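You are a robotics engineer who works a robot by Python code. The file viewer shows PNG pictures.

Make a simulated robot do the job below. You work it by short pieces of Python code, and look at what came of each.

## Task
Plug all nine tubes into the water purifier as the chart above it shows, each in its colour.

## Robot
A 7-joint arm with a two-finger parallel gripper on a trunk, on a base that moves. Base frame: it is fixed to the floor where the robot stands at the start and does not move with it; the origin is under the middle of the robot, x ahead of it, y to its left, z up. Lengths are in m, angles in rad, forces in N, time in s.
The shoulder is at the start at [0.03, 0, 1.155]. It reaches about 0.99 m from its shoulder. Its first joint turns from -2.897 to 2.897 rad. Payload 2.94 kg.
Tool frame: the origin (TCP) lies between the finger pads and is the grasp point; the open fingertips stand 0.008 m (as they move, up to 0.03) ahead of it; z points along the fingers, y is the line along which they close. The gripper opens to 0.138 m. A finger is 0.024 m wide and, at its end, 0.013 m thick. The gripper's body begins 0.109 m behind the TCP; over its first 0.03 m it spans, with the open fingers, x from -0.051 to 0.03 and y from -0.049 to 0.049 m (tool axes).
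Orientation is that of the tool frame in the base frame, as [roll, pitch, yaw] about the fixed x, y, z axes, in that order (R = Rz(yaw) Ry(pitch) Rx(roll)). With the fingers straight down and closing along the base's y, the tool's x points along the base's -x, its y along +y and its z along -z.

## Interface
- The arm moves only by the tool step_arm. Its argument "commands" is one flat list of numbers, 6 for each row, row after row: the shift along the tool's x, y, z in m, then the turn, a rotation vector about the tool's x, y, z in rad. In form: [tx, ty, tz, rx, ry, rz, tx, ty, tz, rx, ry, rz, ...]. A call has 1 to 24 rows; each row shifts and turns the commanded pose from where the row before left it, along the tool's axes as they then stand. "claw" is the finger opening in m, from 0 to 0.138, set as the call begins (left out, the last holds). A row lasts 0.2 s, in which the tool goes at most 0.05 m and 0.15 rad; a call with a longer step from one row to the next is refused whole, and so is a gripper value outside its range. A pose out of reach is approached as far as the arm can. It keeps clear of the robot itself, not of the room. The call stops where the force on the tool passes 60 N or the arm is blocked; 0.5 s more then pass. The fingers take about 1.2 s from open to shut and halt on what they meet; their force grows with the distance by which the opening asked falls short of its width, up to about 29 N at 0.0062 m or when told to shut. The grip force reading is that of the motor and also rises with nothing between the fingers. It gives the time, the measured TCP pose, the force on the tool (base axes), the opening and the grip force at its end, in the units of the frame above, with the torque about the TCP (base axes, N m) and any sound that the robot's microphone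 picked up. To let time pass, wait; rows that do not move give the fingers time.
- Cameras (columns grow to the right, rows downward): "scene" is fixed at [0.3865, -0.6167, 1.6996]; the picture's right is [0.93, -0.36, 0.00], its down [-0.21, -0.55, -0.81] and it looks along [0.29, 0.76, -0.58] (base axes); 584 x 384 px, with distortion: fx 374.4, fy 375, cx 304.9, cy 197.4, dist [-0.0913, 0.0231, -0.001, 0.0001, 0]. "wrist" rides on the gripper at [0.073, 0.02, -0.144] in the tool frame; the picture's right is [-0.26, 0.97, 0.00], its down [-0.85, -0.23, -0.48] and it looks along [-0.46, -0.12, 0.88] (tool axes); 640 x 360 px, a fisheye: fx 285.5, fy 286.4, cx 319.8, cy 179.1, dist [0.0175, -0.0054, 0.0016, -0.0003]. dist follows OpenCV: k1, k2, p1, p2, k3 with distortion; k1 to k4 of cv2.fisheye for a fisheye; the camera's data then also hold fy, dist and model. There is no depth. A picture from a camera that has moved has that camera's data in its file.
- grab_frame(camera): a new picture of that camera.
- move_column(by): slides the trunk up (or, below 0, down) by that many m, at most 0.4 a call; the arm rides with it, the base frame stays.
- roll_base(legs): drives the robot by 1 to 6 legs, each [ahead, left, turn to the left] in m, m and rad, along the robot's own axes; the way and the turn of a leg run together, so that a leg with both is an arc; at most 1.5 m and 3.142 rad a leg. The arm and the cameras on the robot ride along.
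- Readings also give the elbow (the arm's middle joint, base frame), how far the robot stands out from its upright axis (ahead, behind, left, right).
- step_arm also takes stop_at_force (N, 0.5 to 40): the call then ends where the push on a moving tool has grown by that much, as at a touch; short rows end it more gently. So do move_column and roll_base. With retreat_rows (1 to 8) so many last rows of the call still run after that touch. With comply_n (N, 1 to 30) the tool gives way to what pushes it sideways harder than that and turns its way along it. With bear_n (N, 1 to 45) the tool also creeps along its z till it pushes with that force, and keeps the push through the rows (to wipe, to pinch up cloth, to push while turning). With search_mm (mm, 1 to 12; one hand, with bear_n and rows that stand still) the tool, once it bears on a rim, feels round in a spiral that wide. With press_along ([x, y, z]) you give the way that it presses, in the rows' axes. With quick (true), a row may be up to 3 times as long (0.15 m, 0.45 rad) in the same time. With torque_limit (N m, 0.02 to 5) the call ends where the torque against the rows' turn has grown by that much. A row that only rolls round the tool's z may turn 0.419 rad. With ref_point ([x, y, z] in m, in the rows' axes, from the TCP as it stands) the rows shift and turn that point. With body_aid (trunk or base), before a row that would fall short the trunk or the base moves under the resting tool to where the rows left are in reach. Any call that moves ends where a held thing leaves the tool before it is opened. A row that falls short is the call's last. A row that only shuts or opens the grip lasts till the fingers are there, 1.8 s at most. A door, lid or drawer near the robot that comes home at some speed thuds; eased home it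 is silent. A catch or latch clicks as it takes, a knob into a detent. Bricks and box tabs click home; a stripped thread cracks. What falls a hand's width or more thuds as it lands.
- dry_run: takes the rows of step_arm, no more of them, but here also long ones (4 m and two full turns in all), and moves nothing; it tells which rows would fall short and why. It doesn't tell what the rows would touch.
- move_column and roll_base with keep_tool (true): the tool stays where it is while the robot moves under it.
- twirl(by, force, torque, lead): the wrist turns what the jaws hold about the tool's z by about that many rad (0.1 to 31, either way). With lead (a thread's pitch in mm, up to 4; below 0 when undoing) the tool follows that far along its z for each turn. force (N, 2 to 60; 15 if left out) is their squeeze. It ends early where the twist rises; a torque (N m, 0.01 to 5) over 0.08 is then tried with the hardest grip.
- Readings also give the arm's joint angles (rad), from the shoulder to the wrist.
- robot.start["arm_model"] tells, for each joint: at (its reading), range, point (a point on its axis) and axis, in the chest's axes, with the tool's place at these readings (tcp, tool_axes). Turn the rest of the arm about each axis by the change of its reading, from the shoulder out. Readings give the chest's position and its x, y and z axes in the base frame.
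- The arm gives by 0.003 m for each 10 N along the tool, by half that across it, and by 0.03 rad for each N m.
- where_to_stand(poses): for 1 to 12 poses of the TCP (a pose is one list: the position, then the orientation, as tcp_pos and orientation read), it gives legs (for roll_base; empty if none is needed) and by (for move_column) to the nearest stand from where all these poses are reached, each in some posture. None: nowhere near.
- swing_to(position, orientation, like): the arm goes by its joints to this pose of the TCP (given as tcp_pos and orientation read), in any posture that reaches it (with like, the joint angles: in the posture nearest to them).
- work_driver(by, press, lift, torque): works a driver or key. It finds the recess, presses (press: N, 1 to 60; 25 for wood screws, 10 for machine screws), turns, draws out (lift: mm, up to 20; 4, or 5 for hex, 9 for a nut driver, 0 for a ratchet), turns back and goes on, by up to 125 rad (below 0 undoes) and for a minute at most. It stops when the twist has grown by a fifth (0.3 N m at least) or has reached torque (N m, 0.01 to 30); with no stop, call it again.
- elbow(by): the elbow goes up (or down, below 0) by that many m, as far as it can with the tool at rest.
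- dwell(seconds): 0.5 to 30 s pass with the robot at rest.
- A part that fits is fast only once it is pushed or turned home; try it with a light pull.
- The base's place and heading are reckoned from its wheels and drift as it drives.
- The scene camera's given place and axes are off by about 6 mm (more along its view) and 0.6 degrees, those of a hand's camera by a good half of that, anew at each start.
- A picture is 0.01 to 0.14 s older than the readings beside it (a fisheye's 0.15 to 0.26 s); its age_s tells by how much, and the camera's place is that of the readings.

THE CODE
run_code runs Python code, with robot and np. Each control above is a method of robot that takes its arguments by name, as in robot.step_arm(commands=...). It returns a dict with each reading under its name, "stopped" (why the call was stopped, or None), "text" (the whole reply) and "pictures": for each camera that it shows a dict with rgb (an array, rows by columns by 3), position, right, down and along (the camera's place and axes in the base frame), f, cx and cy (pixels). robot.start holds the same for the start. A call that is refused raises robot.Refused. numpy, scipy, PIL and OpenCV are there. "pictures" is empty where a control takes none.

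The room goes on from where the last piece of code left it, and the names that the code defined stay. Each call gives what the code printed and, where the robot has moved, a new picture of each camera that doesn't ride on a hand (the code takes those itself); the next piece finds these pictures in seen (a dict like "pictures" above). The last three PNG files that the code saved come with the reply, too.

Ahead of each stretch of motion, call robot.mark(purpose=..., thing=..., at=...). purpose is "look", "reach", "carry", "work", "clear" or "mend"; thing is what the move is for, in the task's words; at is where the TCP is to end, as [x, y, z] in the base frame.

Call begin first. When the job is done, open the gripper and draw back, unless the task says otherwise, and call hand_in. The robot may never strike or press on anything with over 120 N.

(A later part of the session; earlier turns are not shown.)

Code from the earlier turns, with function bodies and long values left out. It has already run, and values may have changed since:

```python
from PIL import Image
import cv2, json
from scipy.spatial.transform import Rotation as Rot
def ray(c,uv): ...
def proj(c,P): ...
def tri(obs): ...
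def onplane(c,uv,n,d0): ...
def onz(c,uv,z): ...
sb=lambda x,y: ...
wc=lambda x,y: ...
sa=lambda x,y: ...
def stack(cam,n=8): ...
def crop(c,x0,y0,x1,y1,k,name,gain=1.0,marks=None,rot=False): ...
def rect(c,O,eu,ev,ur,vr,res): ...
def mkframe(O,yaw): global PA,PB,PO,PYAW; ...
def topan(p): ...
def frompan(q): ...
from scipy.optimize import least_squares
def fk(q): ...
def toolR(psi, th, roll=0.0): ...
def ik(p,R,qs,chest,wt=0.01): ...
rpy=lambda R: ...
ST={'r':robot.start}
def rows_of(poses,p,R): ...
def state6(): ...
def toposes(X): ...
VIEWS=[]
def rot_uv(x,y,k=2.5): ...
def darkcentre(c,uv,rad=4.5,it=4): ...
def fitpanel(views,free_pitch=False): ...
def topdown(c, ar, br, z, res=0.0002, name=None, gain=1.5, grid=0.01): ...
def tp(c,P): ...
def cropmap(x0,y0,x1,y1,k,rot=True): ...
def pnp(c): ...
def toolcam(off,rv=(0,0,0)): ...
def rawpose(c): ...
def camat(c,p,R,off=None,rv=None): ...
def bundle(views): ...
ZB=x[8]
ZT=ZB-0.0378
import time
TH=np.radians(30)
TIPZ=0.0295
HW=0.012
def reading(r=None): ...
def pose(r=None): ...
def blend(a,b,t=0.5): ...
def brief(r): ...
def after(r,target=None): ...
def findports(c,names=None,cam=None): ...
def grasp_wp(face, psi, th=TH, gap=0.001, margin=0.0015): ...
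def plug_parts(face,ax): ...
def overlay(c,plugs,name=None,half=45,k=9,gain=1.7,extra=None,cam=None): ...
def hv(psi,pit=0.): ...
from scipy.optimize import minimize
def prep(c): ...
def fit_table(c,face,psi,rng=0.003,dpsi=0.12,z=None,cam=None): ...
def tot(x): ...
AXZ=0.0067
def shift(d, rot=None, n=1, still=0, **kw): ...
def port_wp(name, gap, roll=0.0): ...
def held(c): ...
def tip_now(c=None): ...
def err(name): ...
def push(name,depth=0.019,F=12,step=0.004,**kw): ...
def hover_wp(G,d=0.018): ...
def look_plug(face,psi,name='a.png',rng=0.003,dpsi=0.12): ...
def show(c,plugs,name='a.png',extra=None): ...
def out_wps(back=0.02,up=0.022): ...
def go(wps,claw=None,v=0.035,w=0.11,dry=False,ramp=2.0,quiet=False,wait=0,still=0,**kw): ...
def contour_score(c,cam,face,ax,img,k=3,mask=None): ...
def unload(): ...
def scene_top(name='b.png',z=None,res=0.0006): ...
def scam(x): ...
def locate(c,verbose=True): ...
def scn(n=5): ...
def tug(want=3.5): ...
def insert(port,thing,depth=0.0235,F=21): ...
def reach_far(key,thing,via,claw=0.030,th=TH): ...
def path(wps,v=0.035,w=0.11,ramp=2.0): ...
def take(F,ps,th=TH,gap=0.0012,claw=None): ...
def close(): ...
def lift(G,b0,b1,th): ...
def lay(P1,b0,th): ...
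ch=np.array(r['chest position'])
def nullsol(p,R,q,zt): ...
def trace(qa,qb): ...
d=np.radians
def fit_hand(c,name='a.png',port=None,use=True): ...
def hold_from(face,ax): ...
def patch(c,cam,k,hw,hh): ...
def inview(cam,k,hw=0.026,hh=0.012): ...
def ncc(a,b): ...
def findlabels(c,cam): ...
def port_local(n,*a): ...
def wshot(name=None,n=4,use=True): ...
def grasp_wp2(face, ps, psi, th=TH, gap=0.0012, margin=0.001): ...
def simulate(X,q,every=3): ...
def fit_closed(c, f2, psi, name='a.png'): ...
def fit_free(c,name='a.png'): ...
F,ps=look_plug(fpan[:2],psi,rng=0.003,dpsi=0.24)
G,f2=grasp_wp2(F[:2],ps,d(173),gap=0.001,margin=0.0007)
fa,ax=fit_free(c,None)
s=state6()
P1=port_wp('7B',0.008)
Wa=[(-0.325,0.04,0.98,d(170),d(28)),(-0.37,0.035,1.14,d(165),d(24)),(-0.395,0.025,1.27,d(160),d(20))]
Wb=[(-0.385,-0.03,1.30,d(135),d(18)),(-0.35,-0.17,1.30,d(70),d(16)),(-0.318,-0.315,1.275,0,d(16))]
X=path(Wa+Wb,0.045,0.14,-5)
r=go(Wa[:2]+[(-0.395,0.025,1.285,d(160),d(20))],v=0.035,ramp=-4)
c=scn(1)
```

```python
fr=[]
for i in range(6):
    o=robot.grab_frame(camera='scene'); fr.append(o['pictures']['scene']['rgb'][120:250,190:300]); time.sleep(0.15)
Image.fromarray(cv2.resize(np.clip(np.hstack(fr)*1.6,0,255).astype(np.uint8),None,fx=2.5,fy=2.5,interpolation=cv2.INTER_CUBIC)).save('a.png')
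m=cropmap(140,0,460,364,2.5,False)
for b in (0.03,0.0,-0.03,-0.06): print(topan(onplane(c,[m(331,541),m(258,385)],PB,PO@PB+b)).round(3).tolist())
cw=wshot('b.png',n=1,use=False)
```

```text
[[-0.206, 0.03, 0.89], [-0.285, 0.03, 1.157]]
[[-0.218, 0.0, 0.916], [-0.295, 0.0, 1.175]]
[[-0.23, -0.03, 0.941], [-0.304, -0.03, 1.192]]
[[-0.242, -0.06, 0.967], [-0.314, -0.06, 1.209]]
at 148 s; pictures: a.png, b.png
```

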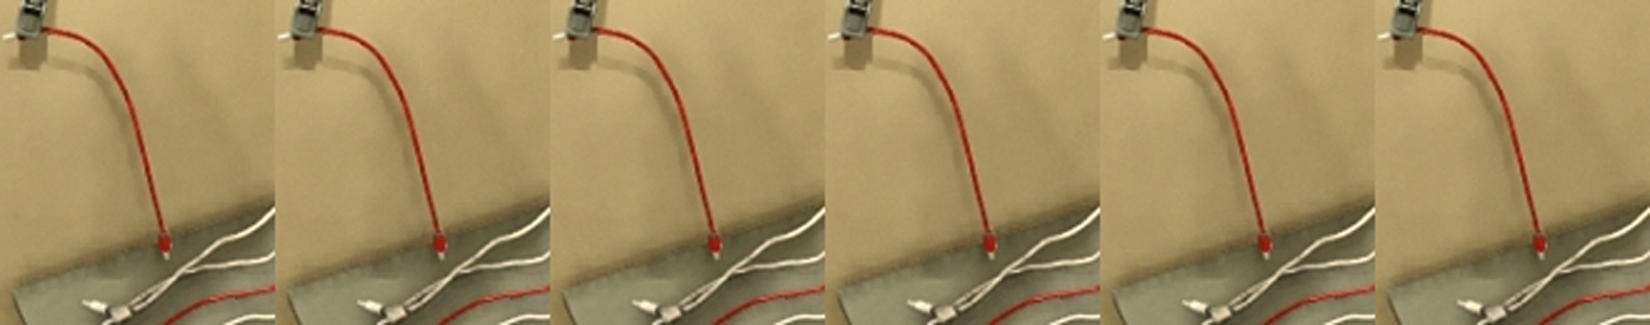

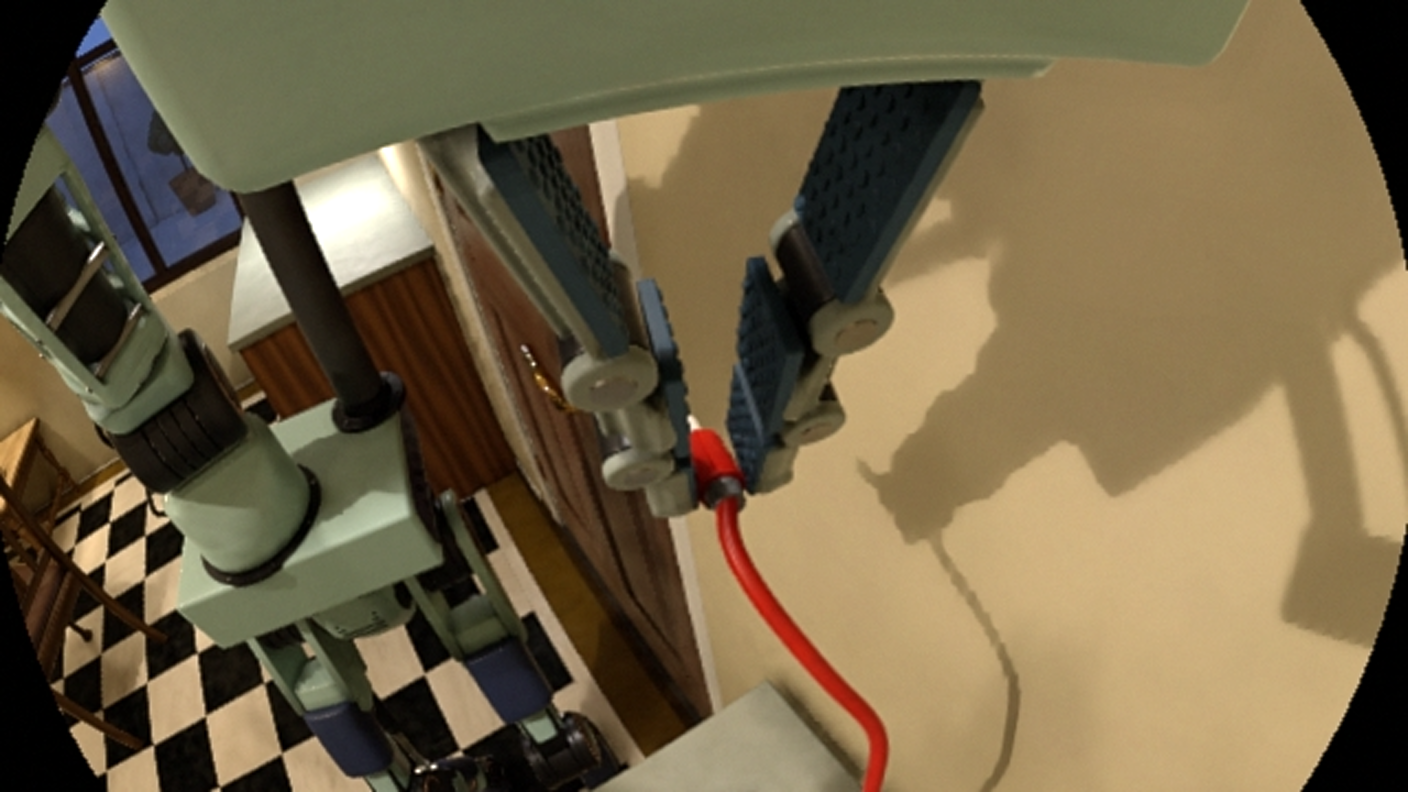

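```python
Wb=[(-0.385,-0.02,1.29,d(135),d(20)),(-0.335,-0.17,1.285,d(70),d(20)),(-0.275,-0.318,1.26,0,d(20))]
r=go(Wb,v=0.045,w=0.145,ramp=-5); print('elbow',topan(np.array(r['elbow'])),r['stands out'])
fr=[scn(1) for _ in range(1)]; c=fr[0]; crop(c,140,0,460,364,2.5,'a.png',1.5);
```

```text
t 153.2 stop None | pan [-0.2764 -0.3159  1.2596] head 0.1 tilt 20.2 | F [-0.1, 0.0, -0.4] open 0.0152 grip 28.8 | q [ 0.05  0.14  0.04  1.51  0.04  1.15 -0.16] chest z 1.1549
elbow [-0.7179 -0.2664  1.51  ] [0.582, 0.283, 0.283, 0.283]
at 154 s; pictures: scene, a.png
```

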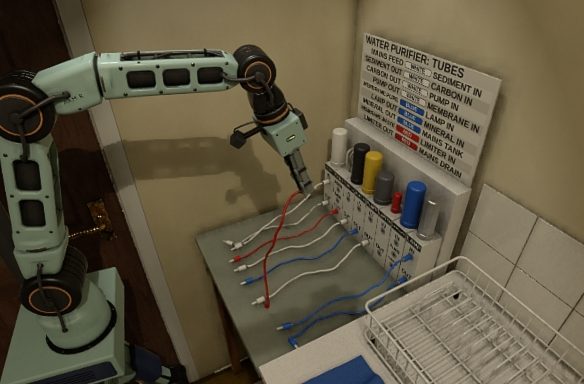

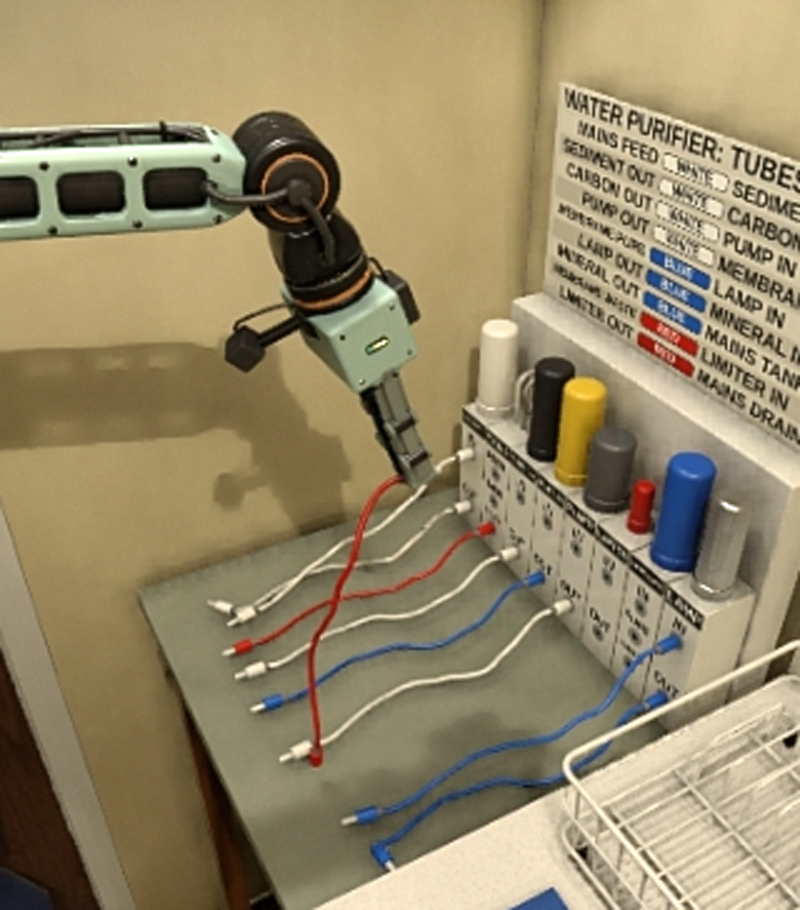

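```python
fr=[]
for i in range(6):
    o=robot.grab_frame(camera='scene'); fr.append(o['pictures']['scene']['rgb'][240:330,240:300]); time.sleep(0.1)
Image.fromarray(cv2.resize(np.clip(np.hstack(fr)*1.6,0,255).astype(np.uint8),None,fx=4,fy=4,interpolation=cv2.INTER_CUBIC)).save('a.png')
for b in (-0.30,-0.32,-0.34): print(topan(onplane(c,[m(316,757),m(316,768)],PB,PO@PB+b)).round(3).tolist())
```

```text
[[-0.375, -0.3, 0.89], [-0.377, -0.3, 0.872]]
[[-0.382, -0.32, 0.916], [-0.383, -0.32, 0.899]]
[[-0.389, -0.34, 0.943], [-0.39, -0.34, 0.926]]
at 155 s; pictures: a.png
```

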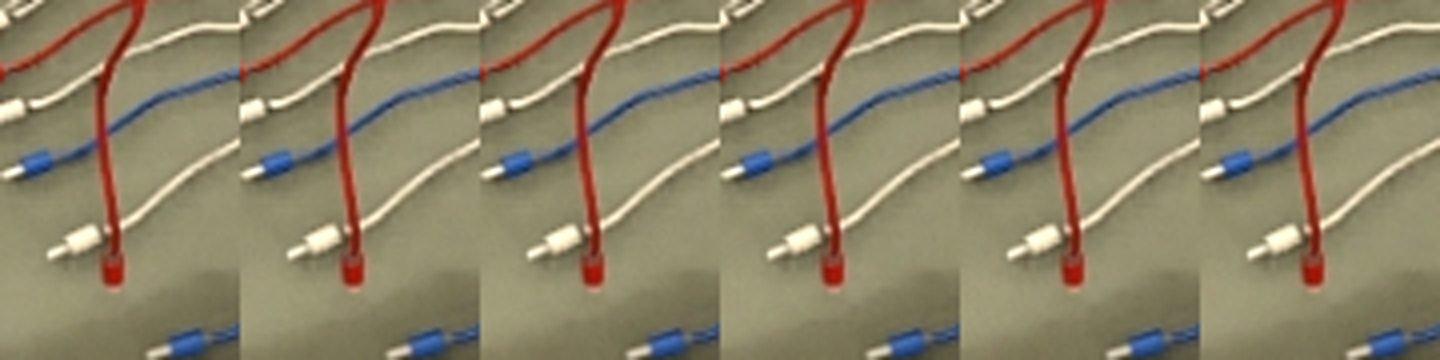

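```python
b0=-0.32
W=[(-0.33,b0,1.25,0,d(20)),(-0.285,b0,1.226,0,d(22)),(-0.215,b0-0.004,1.198,0,d(26)),(-0.125,b0-0.015,1.125,-0.03,d(30)),(-0.072,-0.348,1.02,P1[3],P1[4]),P1+[-0.004,0,0.008,0,0,0],P1]
r=go(W,v=0.03,still=2); print('elbow',topan(np.array(r['elbow'])))
c=wshot(); fa,ax=fit_free(c,None); ST['face'],ST['ax']=fa,ax; show(c,[held(c)],extra=[frompan(port_local('7B')+[0,0,ZB])]); print(err('7B')*1000, 'plug axis',np.degrees([held(c)[1]@PB,held(c)[1][2]]))
sc_=scene_top(res=0.0008)
```

```text
t 159.7 stop None | pan [-0.0514 -0.3585  0.923 ] head -4.0 tilt 32.1 | F [0.1, -0.3, 0.4] open 0.0152 grip 29.0 | q [ 0.03  0.95  0.02  1.27  0.09  0.37 -0.16] chest z 1.1546
    mean force: [0.22, -0.02, -0.25]
elbow [-0.4916 -0.3029  1.3373]
located by 9 ports, shift mm [ 1.2 -0.5 -0.3] deg [-0.2   0.43  0.04] rms px 0.13
up 0.3 pitch 0.9 along -0.9 yaw 1.2 side -0.4 score 250
[-7.6905  0.0765 -0.4889] plug axis [1.0401 0.4683]
at 160 s; pictures: scene, a.png, b.png
```

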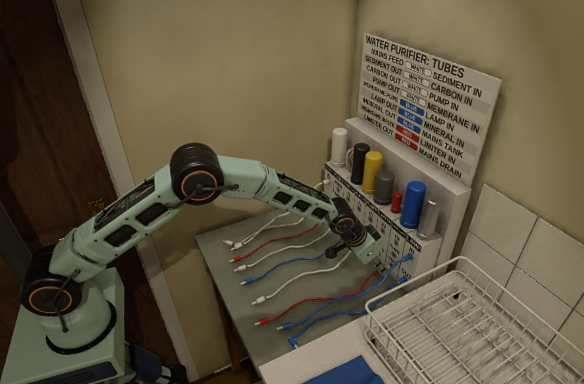

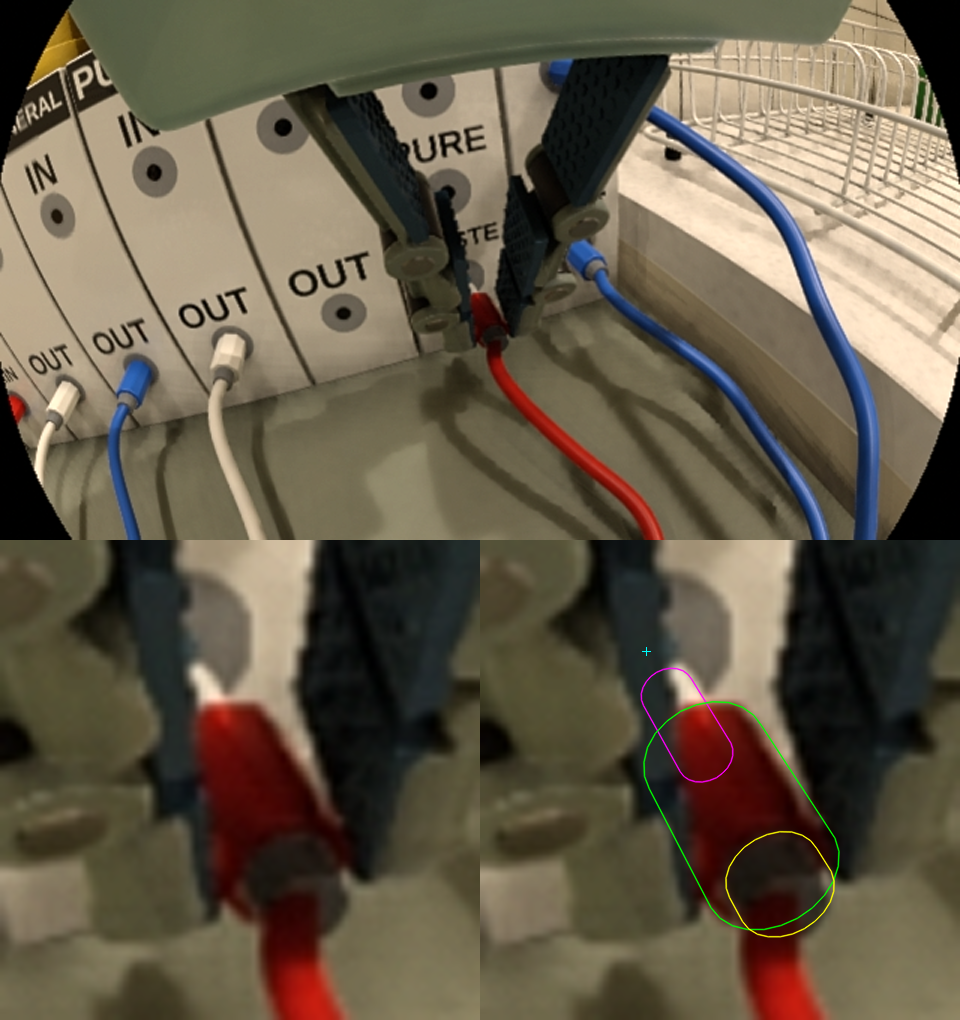

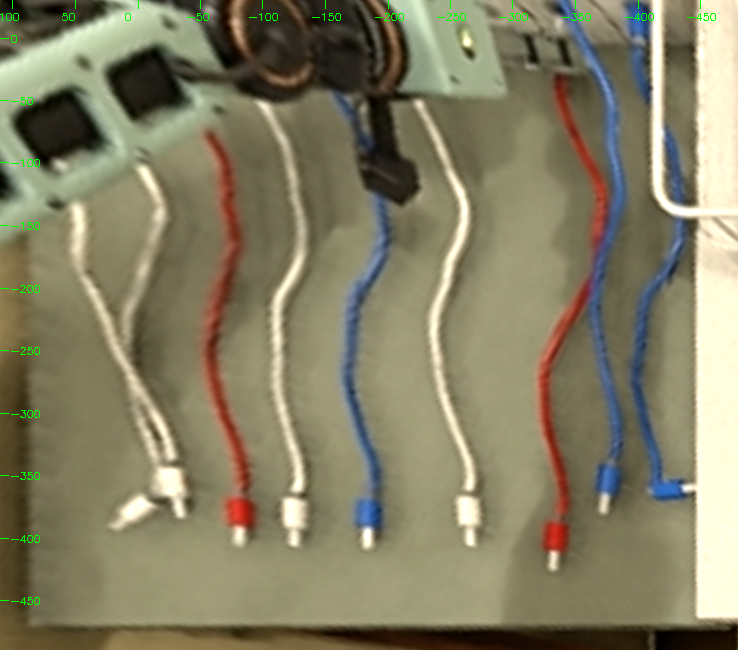

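```python
ok=insert('7B','red tube into MEMBRANE WASTE')
sc_=scn(6); topdown(sc_,(-0.48,-0.15),(-0.48,0.11),ZT+AXZ,res=0.0005,name='a.png',gain=1.7,grid=0.02)
NEAR={}
def fit_scene(key,face,psi):
    F,ps,sc=fit_table(sc_,face,psi,rng=0.0045,dpsi=0.12,z=ZT+AXZ,cam=sc_); NEAR[key]=(F,ps); print(key,F,np.degrees(ps).round(1),round(sc)); return F,ps
for k,v in {'B3':((-0.366,-0.373),d(172)),'R2':((-0.392,-0.081),d(180)),'B2':((-0.392,-0.184),d(178)),'W4':((-0.392,-0.126),d(180)),'W2':((-0.392,-0.266),d(181)),'B1':((-0.361,-0.435),d(-88))}.items(): fit_scene(k,*v)
```

```text
t 161.7 stop None | pan [-0.0286 -0.3586  0.9258] head -3.8 tilt 30.8 | F [-15.8, 0.3, 1.5] open 0.0152 grip 28.8 | q [ 0.02  1.03  0.    1.09  0.08  0.48 -0.15] chest z 1.1545
    heard: snap
tip rel. port mm [13.8325  1.2192  0.8521] torque [-0.02, 0.37, 0.07]
t 162.6 stop None | pan [-0.0287 -0.3584  0.9255] head -3.9 tilt 32.3 | F [6.4, 3.1, -2.2] open 0.0152 grip 28.8 | q [ 0.03  1.    0.01  1.15  0.09  0.42 -0.16] chest z 1.1549
pull 6.8 N after 10.5 mm asked, hand moved 0.2 mm
B3 [-0.3642 -0.3738  0.867 ] 173.2 118
R2 [-0.3911 -0.0818  0.867 ] 175.7 110
B2 [-0.3924 -0.1843  0.867 ] 176.7 109
W4 [-0.391  -0.1251  0.867 ] 180.4 130
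W2 [-0.3899 -0.2651  0.867 ] 183.3 138
B1 [-0.3605 -0.436   0.867 ] -82.2 114
at 163 s; pictures: scene, a.png
```

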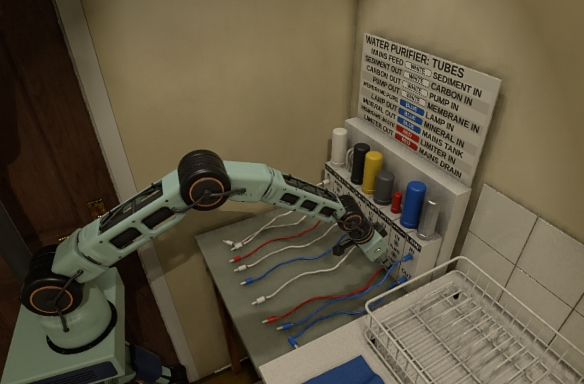

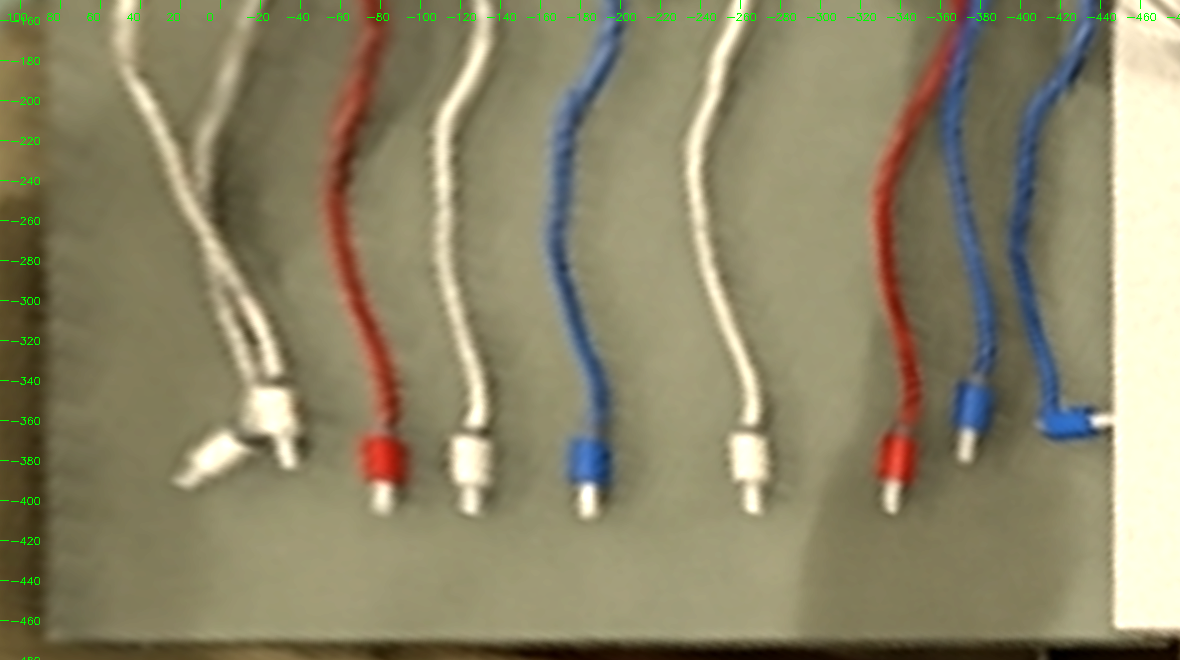

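```python
F,ps=NEAR['B3']; G=grasp_wp(F[:2],ps,gap=0.0012,margin=0.0005); H=hover_wp(G,0.02)
W=out_wps(0.025,0.03)+[(-0.15,-0.31,1.03,d(35),d(27)),(-0.26,-0.31,1.02,d(110),d(27)),(-0.315,-0.365,0.96,d(162),TH),H]
X=go(W,v=0.04,w=0.18,dry=True); q=simulate(X,np.array(ST['r']['joint angles']),4)
for k in ('R2','W4','B2','W2'):
    F_,p_=NEAR[k]; G_=grasp_wp(F_[:2],p_)
    for q_ in ([-0.6,1,-0.6,1.2,0.6,1.5,2.95],):
        def f(z):
            a,B,pts=fk(z); return np.r_[(a+ch-frompan(G_[:3]))*30,Rot.from_matrix(B@toolR(PYAW+p_,TH).T).as_rotvec()*6,(z[6]-2.93)*3]
        z=least_squares(f,q_).x; print(k,z.round(2),topan(fk(z)[2][3]+ch).round(3))
```

```text
21 rows; every row is in reach
0 [ 0.03  0.95  0.02  1.22  0.09  0.41 -0.16] elbow [-0.49 -0.3   1.34] wrist [-0.18 -0.35  1.17] err 0.000
4 [ 0.29  0.69  0.33  1.46  0.09  0.61 -0.65] elbow [-0.56 -0.35  1.41] wrist [-0.25 -0.37  1.26] err 0.000
8 [ 0.55  0.75  0.61  1.42  0.07  0.95 -1.36] elbow [-0.58 -0.41  1.4 ] wrist [-0.25 -0.42  1.27] err 0.000
12 [ 0.57  0.88  0.72  1.27 -0.1   1.33 -1.92] elbow [-0.56 -0.42  1.36] wrist [-0.22 -0.43  1.26] err 0.000
16 [ 0.5   1.03  0.75  1.12 -0.36  1.63 -2.5 ] elbow [-0.53 -0.42  1.32] wrist [-0.19 -0.42  1.23] err 0.000
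20 [ 0.49  1.1   0.74  1.24 -0.6   1.58 -2.88] elbow [-0.52 -0.43  1.29] wrist [-0.2  -0.39  1.15] err 0.000
R2 [-0.95  1.2  -0.97  1.37  0.91  1.62  2.93] [-0.544 -0.023  1.268]
W4 [-0.78  1.06 -0.71  1.4   0.64  1.47  2.93] [-0.526 -0.072  1.308]
B2 [-0.62  1.   -0.6   1.46  0.52  1.4   2.93] [-0.511 -0.121  1.327]
W2 [-0.32  0.92 -0.3   1.47  0.18  1.31  2.93] [-0.498 -0.205  1.348]
at 163 s; pictures: scene
```

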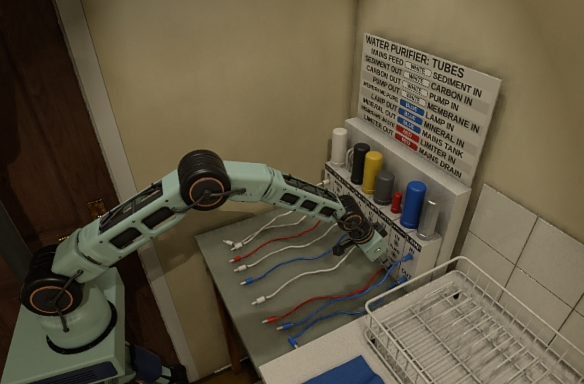

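```python
robot.mark(purpose='reach',thing='free end of the blue tube from LAMP IN',at=frompan(G[:3]).tolist())
r=go(W,claw=0.025,wait=1,v=0.04,w=0.18,still=2,quick=True); print('elbow',topan(np.array(r['elbow'])))
F,ps=look_plug(F[:2],ps,rng=0.0045)
```

```text
t 168.2 stop None | pan [-0.3326 -0.3799  0.9167] head -187.0 tilt 30.1 | F [0.8, 0.6, -0.3] open 0.025 grip 0.1 | q [ 0.5   1.1   0.75  1.23 -0.61  1.59 -2.88] chest z 1.1544
    mean force: [-0.35, -0.27, 0.27]
elbow [-0.5186 -0.4286  1.292 ]
plug [-0.3656 -0.3746  0.867 ] heading 168.1 score 278
at 168 s; pictures: scene, a.png
```

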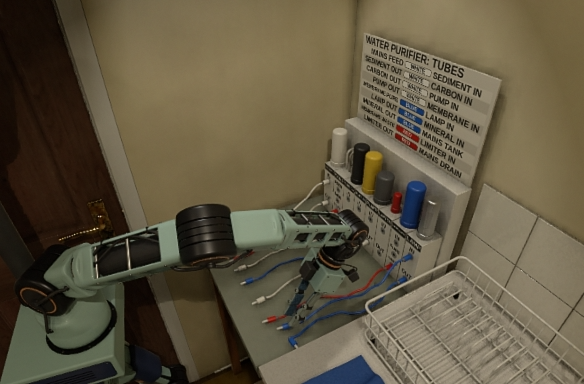

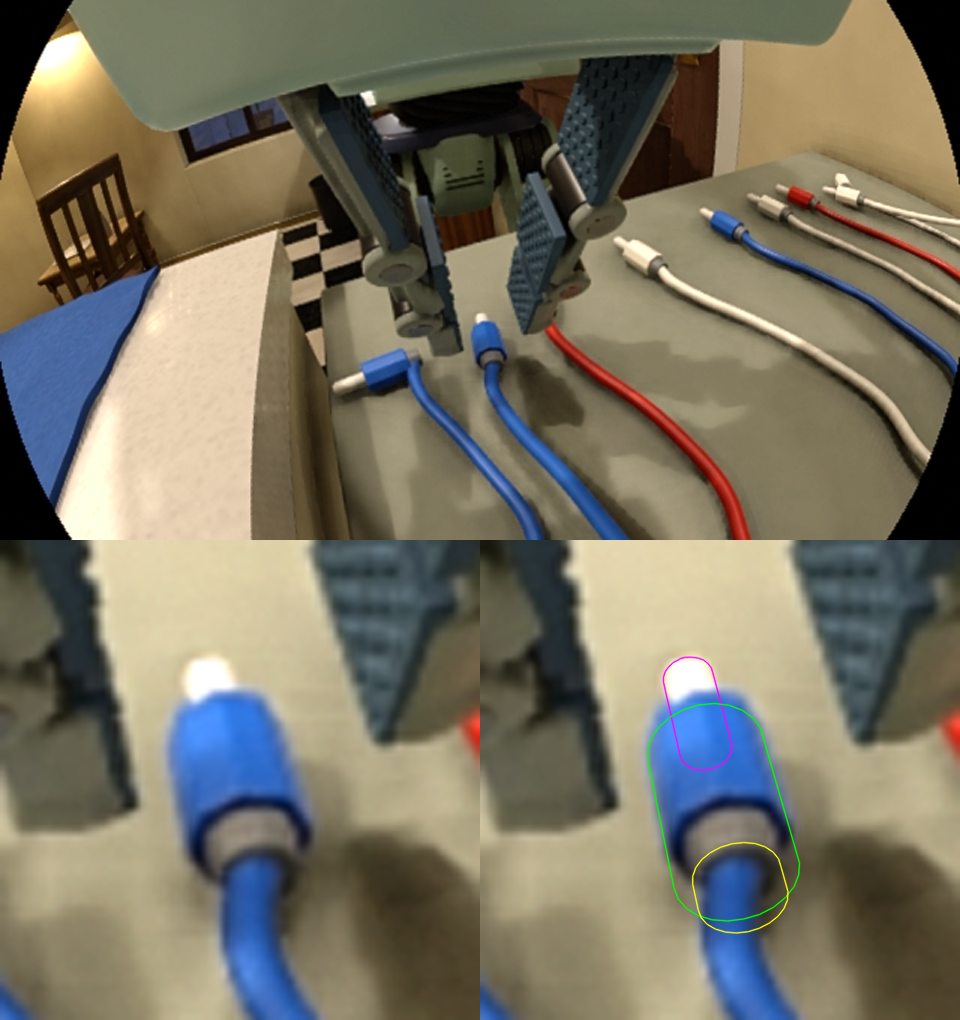

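```python
def facez(pit):
    return ZT+max(AXZ*np.cos(pit),-0.016*np.sin(pit)+0.003*np.cos(pit),0.022*np.sin(pit)+AXZ*np.cos(pit))
def fit_lying(c,face,psi,rng=0.0045,dpsi=0.12,pits=(0,-0.1,-0.2,-0.3)):
    cam=c['cam']; img=prep(c)
    mk=lambda x:(frompan([face[0]+x[0]*1e-3,face[1]+x[1]*1e-3,facez(x[3]*0.05)]),hv(psi+x[2]*0.04,x[3]*0.05))
    f=lambda x:-contour_score(c,cam,*mk(x),img)+2*max(x[3],0)**2
    g1=np.arange(-rng*1e3,rng*1e3+.1,1.5); cands=sorted((f([a,b,p,t]),a,b,p,t) for a in g1 for b in g1 for p in np.arange(-dpsi,dpsi+.01,0.12)/0.04 for t in np.array(pits)/0.05)[:4]
    best=min((minimize(f,np.array(x[1:]),method='Nelder-Mead',options=dict(initial_simplex=np.array(x[1:])+np.vstack([np.zeros(4),np.eye(4)]),xatol=0.05,fatol=0.05)) for x in cands),key=lambda r:r.fun)
    x=best.x; fa,ax=mk(x); print('plug',topan(fa),'heading %.1f pitch %.1f score %d'%(np.degrees(psi+x[2]*0.04),np.degrees(x[3]*0.05),-best.fun)); show(c,[(fa,ax)])
    return topan(fa),psi+x[2]*0.04,x[3]*0.05
c=VIEWS[-1]; F,ps,pit=fit_lying(c,F[:2],ps)
```

```text
plug [-0.3676 -0.3741  0.8669] heading 168.0 pitch -7.3 score 362
at 168 s; pictures: a.png
```

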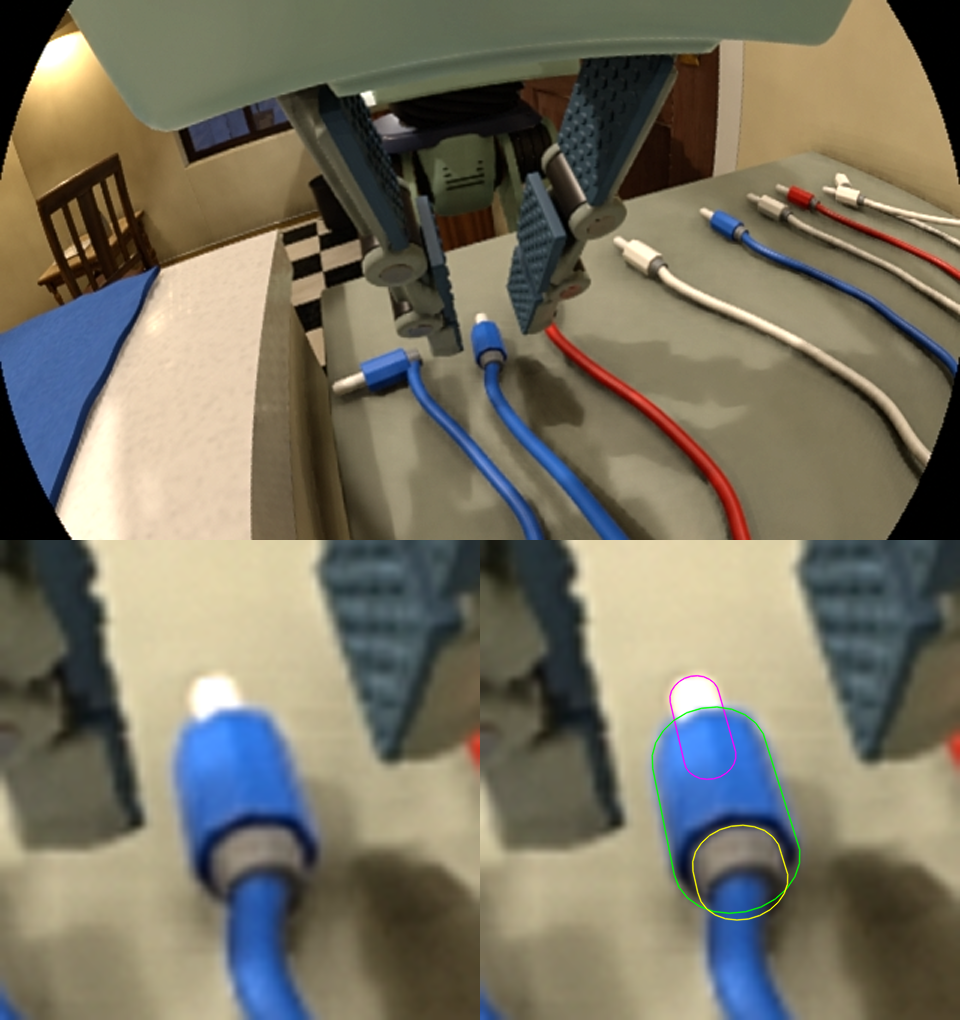

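```python
def grasp3(F,ps,pit,rel=TH,gap=0.0012,margin=0.0005):
    th=rel+pit; z=ZT+gap+TIPZ*np.cos(th)+HW*np.sin(th)
    cf=TIPZ*np.sin(th)+HW*np.cos(th); cz=z-TIPZ*np.cos(th)+HW*np.sin(th)   # front corner: ahead of the TCP, and its height
    u=(-margin-(cz-F[2])*np.sin(pit))/np.cos(pit)-cf
    return np.array([F[0]+u*np.cos(ps),F[1]+u*np.sin(ps),z,ps,th])
def take3(F,ps,pit,claw=None,**k):
    G=grasp3(F,ps,pit,**k); go([G],v=0.012,w=0.06,ramp=1.0,claw=claw); hold_from(frompan(F),hv(ps,pit))
    r=robot.step_arm(commands=[0]*12,claw=0.0); after(r,pose()); print('closed',r['opening'],r['grip_force'],r['contact_force'])
    return G,0.0125<r['opening']<0.0175
def recheck(port=None,name='a.png'):
    c=wshot(); fa,ax=fit_free(c,None); ST['face'],ST['ax']=fa,ax
    show(c,[held(c)],name,extra=None if port is None else [frompan(port_local(port)+[0,0,ZB])])
    if port: print('tip rel. port mm',err(port)*1000,'plug axis off deg',np.degrees([held(c)[1]@PB,held(c)[1][2]]))
    return c
G,ok=take3(F,ps,pit); c=recheck()
ST['face0'],ST['ax0']=ST['face'].copy(),ST['ax'].copy()
P1=port_wp('7M',0.009); print(P1)
W=[(-0.315,-0.37,0.955,d(155),d(25)),(-0.235,-0.305,1.02,d(100),d(27)),(-0.13,-0.315,1.02,d(35),d(30)),P1+[-0.012,0.003,0.008,0.03,0,0],P1]
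X=go(W,v=0.04,w=0.17,dry=True); q=simulate(X,np.array(ST['r']['joint angles']),5)
```

```text
t 169.5 stop None | pan [-0.3454 -0.3787  0.8946] head 167.9 tilt 22.7 | F [-0.3, -0.4, 0.4] open 0.025 grip 0.1 | q [ 0.59  1.03  0.76  1.45 -0.61  1.35 -2.77] chest z 1.1544
in hand [-0.0104  0.      0.0337] plug pitch in hand 30.0
closed 0.015 29.0 [-0.4, 0.5, -0.9]
up 0.3 pitch -0.9 along 0.3 yaw -0.4 side 0.3 score 278
[-0.0516 -0.3604  0.9666  0.0077  0.5393  0.    ]
20 rows; every row is in reach
0 [ 0.59  1.02  0.76  1.41 -0.59  1.39 -2.75] elbow [-0.54 -0.44  1.32] wrist [-0.24 -0.4   1.16] err 0.000
5 [ 0.53  0.97  0.76  1.15 -0.25  1.5  -2.18] elbow [-0.54 -0.42  1.34] wrist [-0.2  -0.43  1.25] err 0.000
10 [ 0.55  0.86  0.67  1.29  0.    1.09 -1.53] elbow [-0.56 -0.42  1.37] wrist [-0.23 -0.43  1.26] err 0.000
15 [ 0.35  0.75  0.4   1.41  0.12  0.62 -0.8 ] elbow [-0.56 -0.36  1.4 ] wrist [-0.24 -0.38  1.25] err 0.000
19 [ 0.08  0.9   0.06  1.22  0.11  0.5  -0.28] elbow [-0.5  -0.31  1.35] wrist [-0.19 -0.36  1.2 ] err 0.000
at 170 s; pictures: scene, a.png
```

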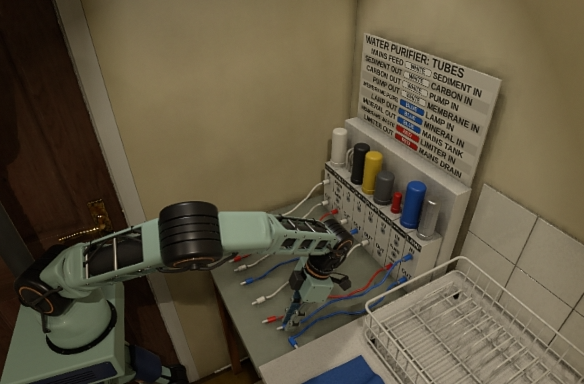

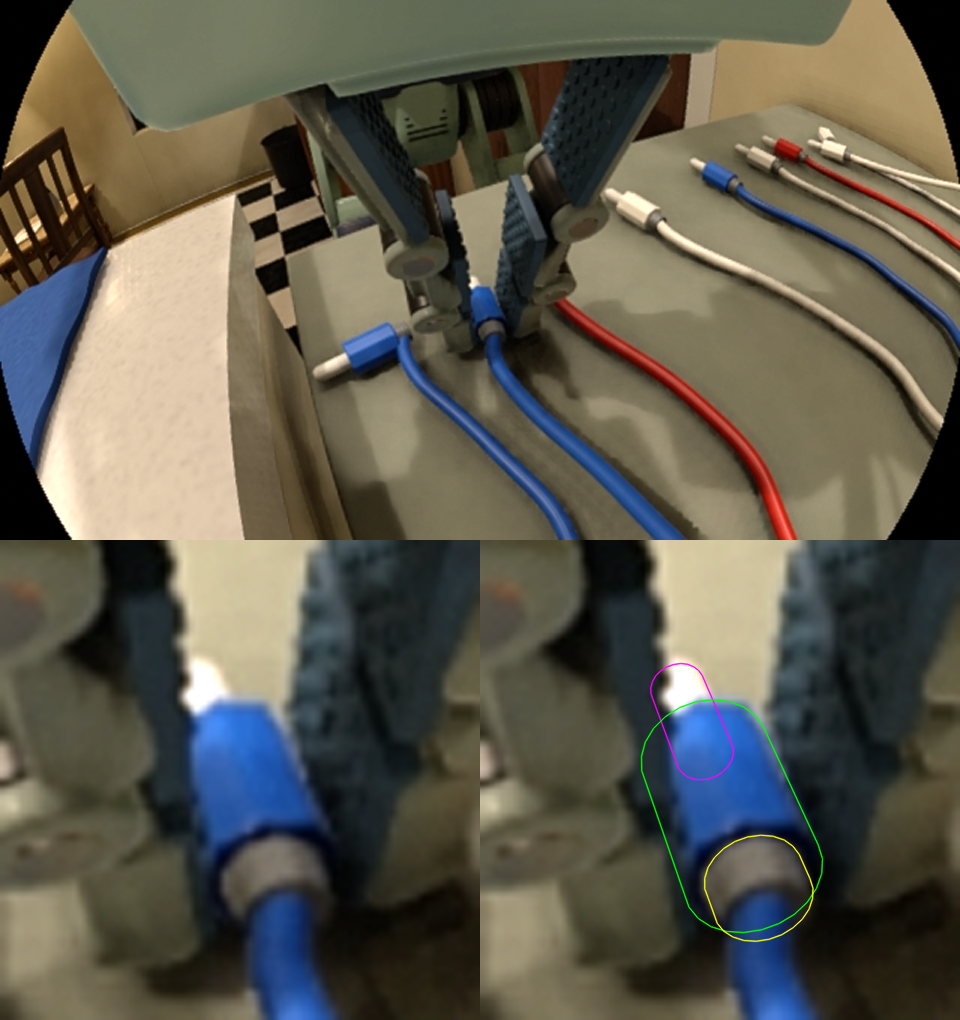

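```python
W=[(-0.315,-0.365,0.955,d(155),d(25)),(-0.23,-0.285,1.02,d(100),d(27)),(-0.125,-0.305,1.02,d(35),d(30)),P1+[-0.012,0.003,0.008,0.03,0,0],P1]
robot.mark(purpose='carry',thing='blue tube to MEMBRANE PURE',at=frompan(P1[:3]).tolist())
r=go(W,v=0.04,w=0.17,still=2,quick=True)
c=recheck('7M'); crop(scn(3),200,150,460,384,3,'b.png',1.5);
```

```text
t 174.9 stop None | pan [-0.0505 -0.3608  0.9642] head 0.2 tilt 30.8 | F [-0.3, 0.3, -0.5] open 0.015 grip 28.9 | q [ 0.08  0.9   0.06  1.22  0.11  0.5  -0.27] chest z 1.1544
    mean force: [0.37, 0.04, -0.66]
located by 15 ports, shift mm [ 0.4  0.4 -1.3] deg [-0.24  0.29  0.02] rms px 0.10
up -0.1 pitch 0.6 along -0.6 yaw 0.8 side -0.6 score 261
tip rel. port mm [-8.2522 -0.8686 -2.8582] plug axis off deg [0.7211 0.1728]
at 175 s; pictures: scene, a.png, b.png
```

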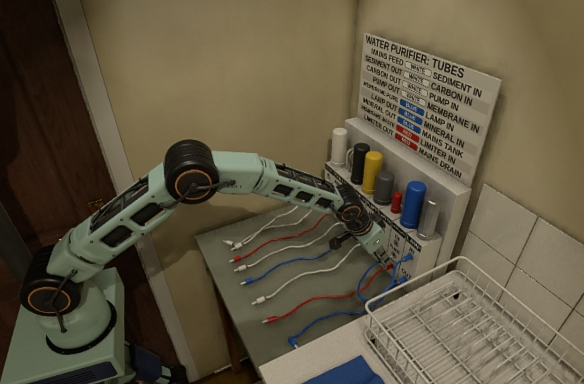

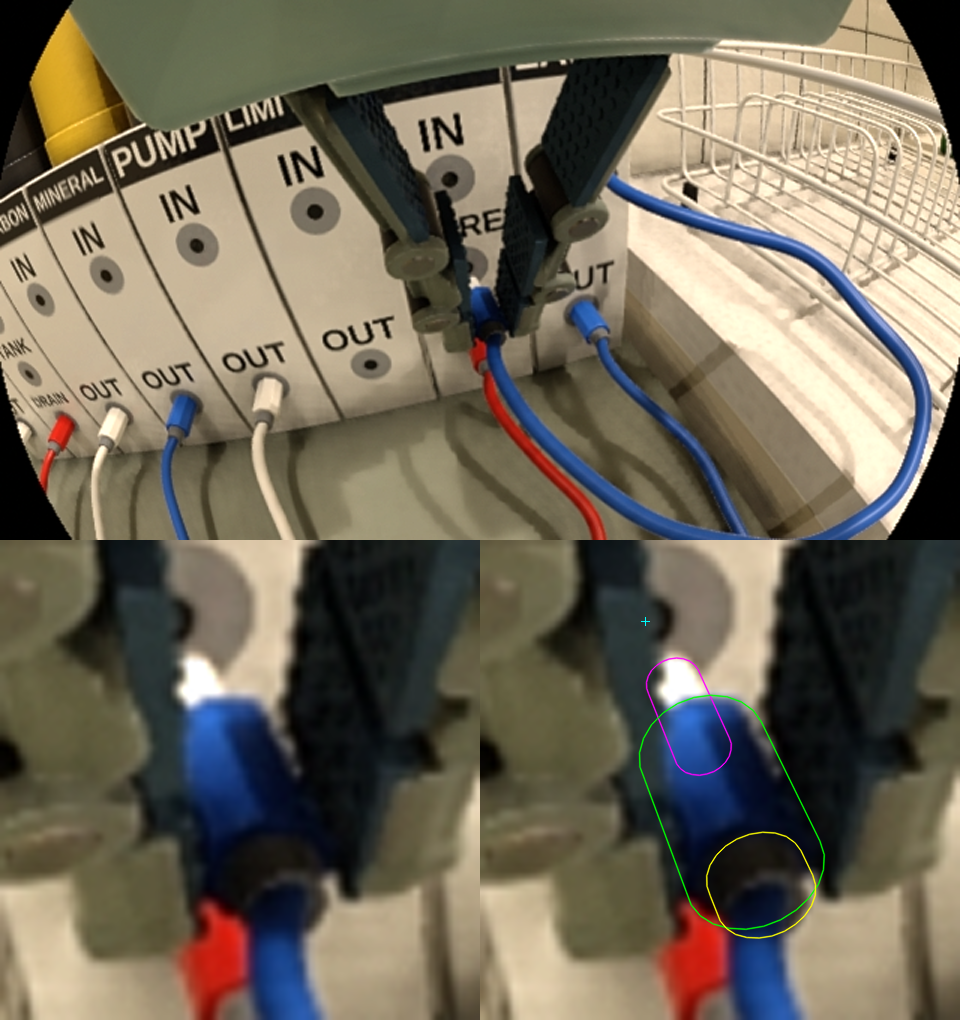

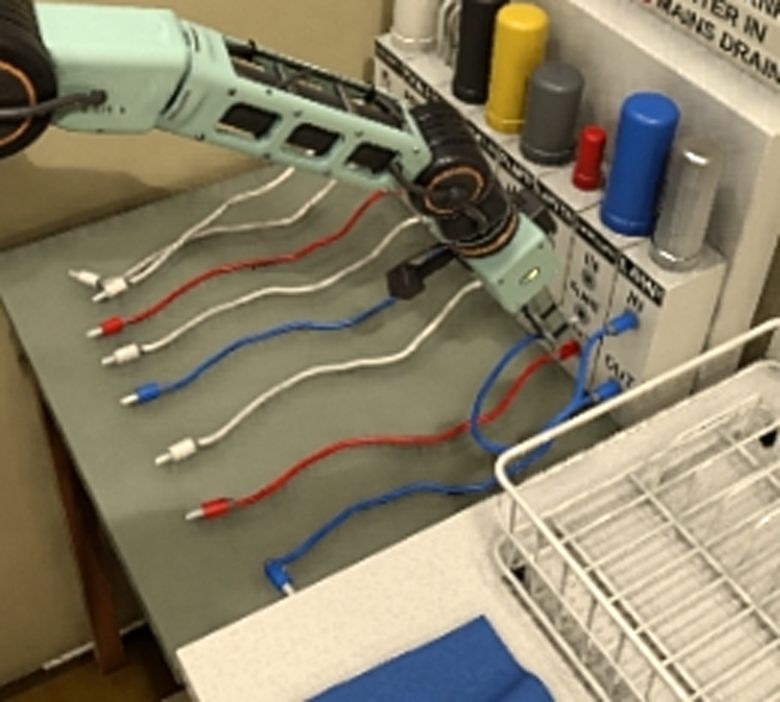

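```python
ok=insert('7M','blue tube into MEMBRANE PURE')
cB=VIEWS[-3]
for k in ('R2','W4','B2','W2'):
    F_,p_=NEAR[k]; print(k,*fit_table(cB,F_[:2],p_,z=ZT+AXZ))
F,ps=NEAR['R2']; ps=d(-181); G=grasp3(F,ps,0); H=hover_wp(G,0.02)
W=out_wps(0.025,0.03)+[(-0.17,-0.30,1.04,d(-35),d(27)),(-0.29,-0.18,1.02,d(-115),d(27)),(-0.34,-0.095,0.96,d(-170),TH),H]
X=go(W,v=0.042,w=0.19,dry=True); q=simulate(X,np.array(ST['r']['joint angles']),3)
```

```text
t 176.8 stop None | pan [-0.0282 -0.3591  0.9688] head 0.2 tilt 29.6 | F [-17.3, -2.3, 3.7] open 0.015 grip 29.0 | q [ 0.05  0.98  0.04  1.04  0.09  0.61 -0.24] chest z 1.1548
    heard: snap
tip rel. port mm [13.1832  0.986   1.5271] torque [-0.06, 0.4, -0.03]
t 177.6 stop None | pan [-0.0291 -0.3588  0.9669] head 0.3 tilt 31.2 | F [5.7, 0.0, -0.2] open 0.015 grip 28.7 | q [ 0.06  0.95  0.04  1.11  0.1   0.55 -0.25] chest z 1.1558
pull 5.6 N after 11.5 mm asked, hand moved 0.9 mm
R2 [-0.3921 -0.0856  0.867 ] 3.1426426213540024 223.61912079437985
W4 [-0.3944 -0.1282  0.867 ] 3.0523501719655703 235.54600825230415
B2 [-0.3938 -0.1864  0.867 ] 3.0847249574295006 255.01343268057607
W2 [-0.3938 -0.2666  0.867 ] 3.1447481408644915 277.90484676715045
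20 rows; every row is in reach
0 [ 0.06  0.91  0.05  1.16  0.1   0.53 -0.25] elbow [-0.5  -0.31  1.35] wrist [-0.18 -0.36  1.21] err 0.000
3 [-0.23  0.63 -0.24  1.52  0.04  0.52  0.21] elbow [-0.56 -0.24  1.43] wrist [-0.25 -0.29  1.27] err 0.000
6 [-0.72  0.62 -0.63  1.61 -0.06  0.73  1.02] elbow [-0.59 -0.14  1.43] wrist [-0.28 -0.18  1.28] err 0.000
9 [-0.91  0.76 -0.77  1.5   0.03  1.07  1.6 ] elbow [-0.59 -0.08  1.4 ] wrist [-0.27 -0.1   1.27] err 0.000
12 [-0.92  0.89 -0.82  1.32  0.22  1.41  2.09] elbow [-0.57 -0.06  1.36] wrist [-0.24 -0.07  1.26] err 0.000
15 [-0.86  1.03 -0.82  1.17  0.45  1.66  2.6 ] elbow [-0.54 -0.06  1.32] wrist [-0.21 -0.06  1.23] err 0.000
18 [-0.87  1.08 -0.8   1.3   0.7   1.6   2.96] elbow [-0.54 -0.05  1.3 ] wrist [-0.22 -0.08  1.16] err 0.000
19 [-0.87  1.09 -0.8   1.33  0.73  1.57  2.99] elbow [-0.54 -0.05  1.3 ] wrist [-0.22 -0.08  1.15] err 0.000
at 178 s; pictures: scene
```

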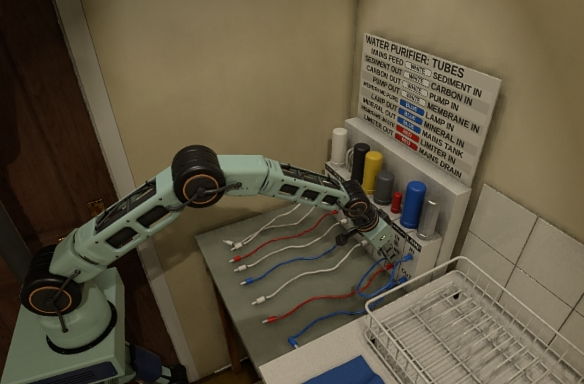

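```python
F=np.array([-0.3918,-0.084,ZT+AXZ]); ps=d(-178); G=grasp3(F,ps,0); W[-1]=hover_wp(G,0.02)
robot.mark(purpose='reach',thing='free end of the red tube from MAINS DRAIN',at=frompan(G[:3]).tolist())
r=go(W,claw=0.027,wait=1,v=0.042,w=0.185,still=2,quick=True); print('elbow',topan(np.array(r['elbow'])),r['stands out'])
c=wshot(); F,ps,pit=fit_lying(c,F[:2],d(-181),pits=(0,-0.1))
```

```text
t 183.1 stop None | pan [-0.363  -0.0851  0.9163] head -177.9 tilt 30.6 | F [-0.3, 0.8, -0.2] open 0.0276 grip 0.0 | q [-0.88  1.09 -0.8   1.33  0.71  1.58  2.94] chest z 1.1553
    mean force: [0.11, -0.38, -0.45]
elbow [-0.5404 -0.0459  1.3001] [0.625, 0.283, 0.318, 0.283]
plug [-0.3949 -0.0811  0.867 ] heading -178.0 pitch -1.8 score 423
at 183 s; pictures: scene, a.png
```

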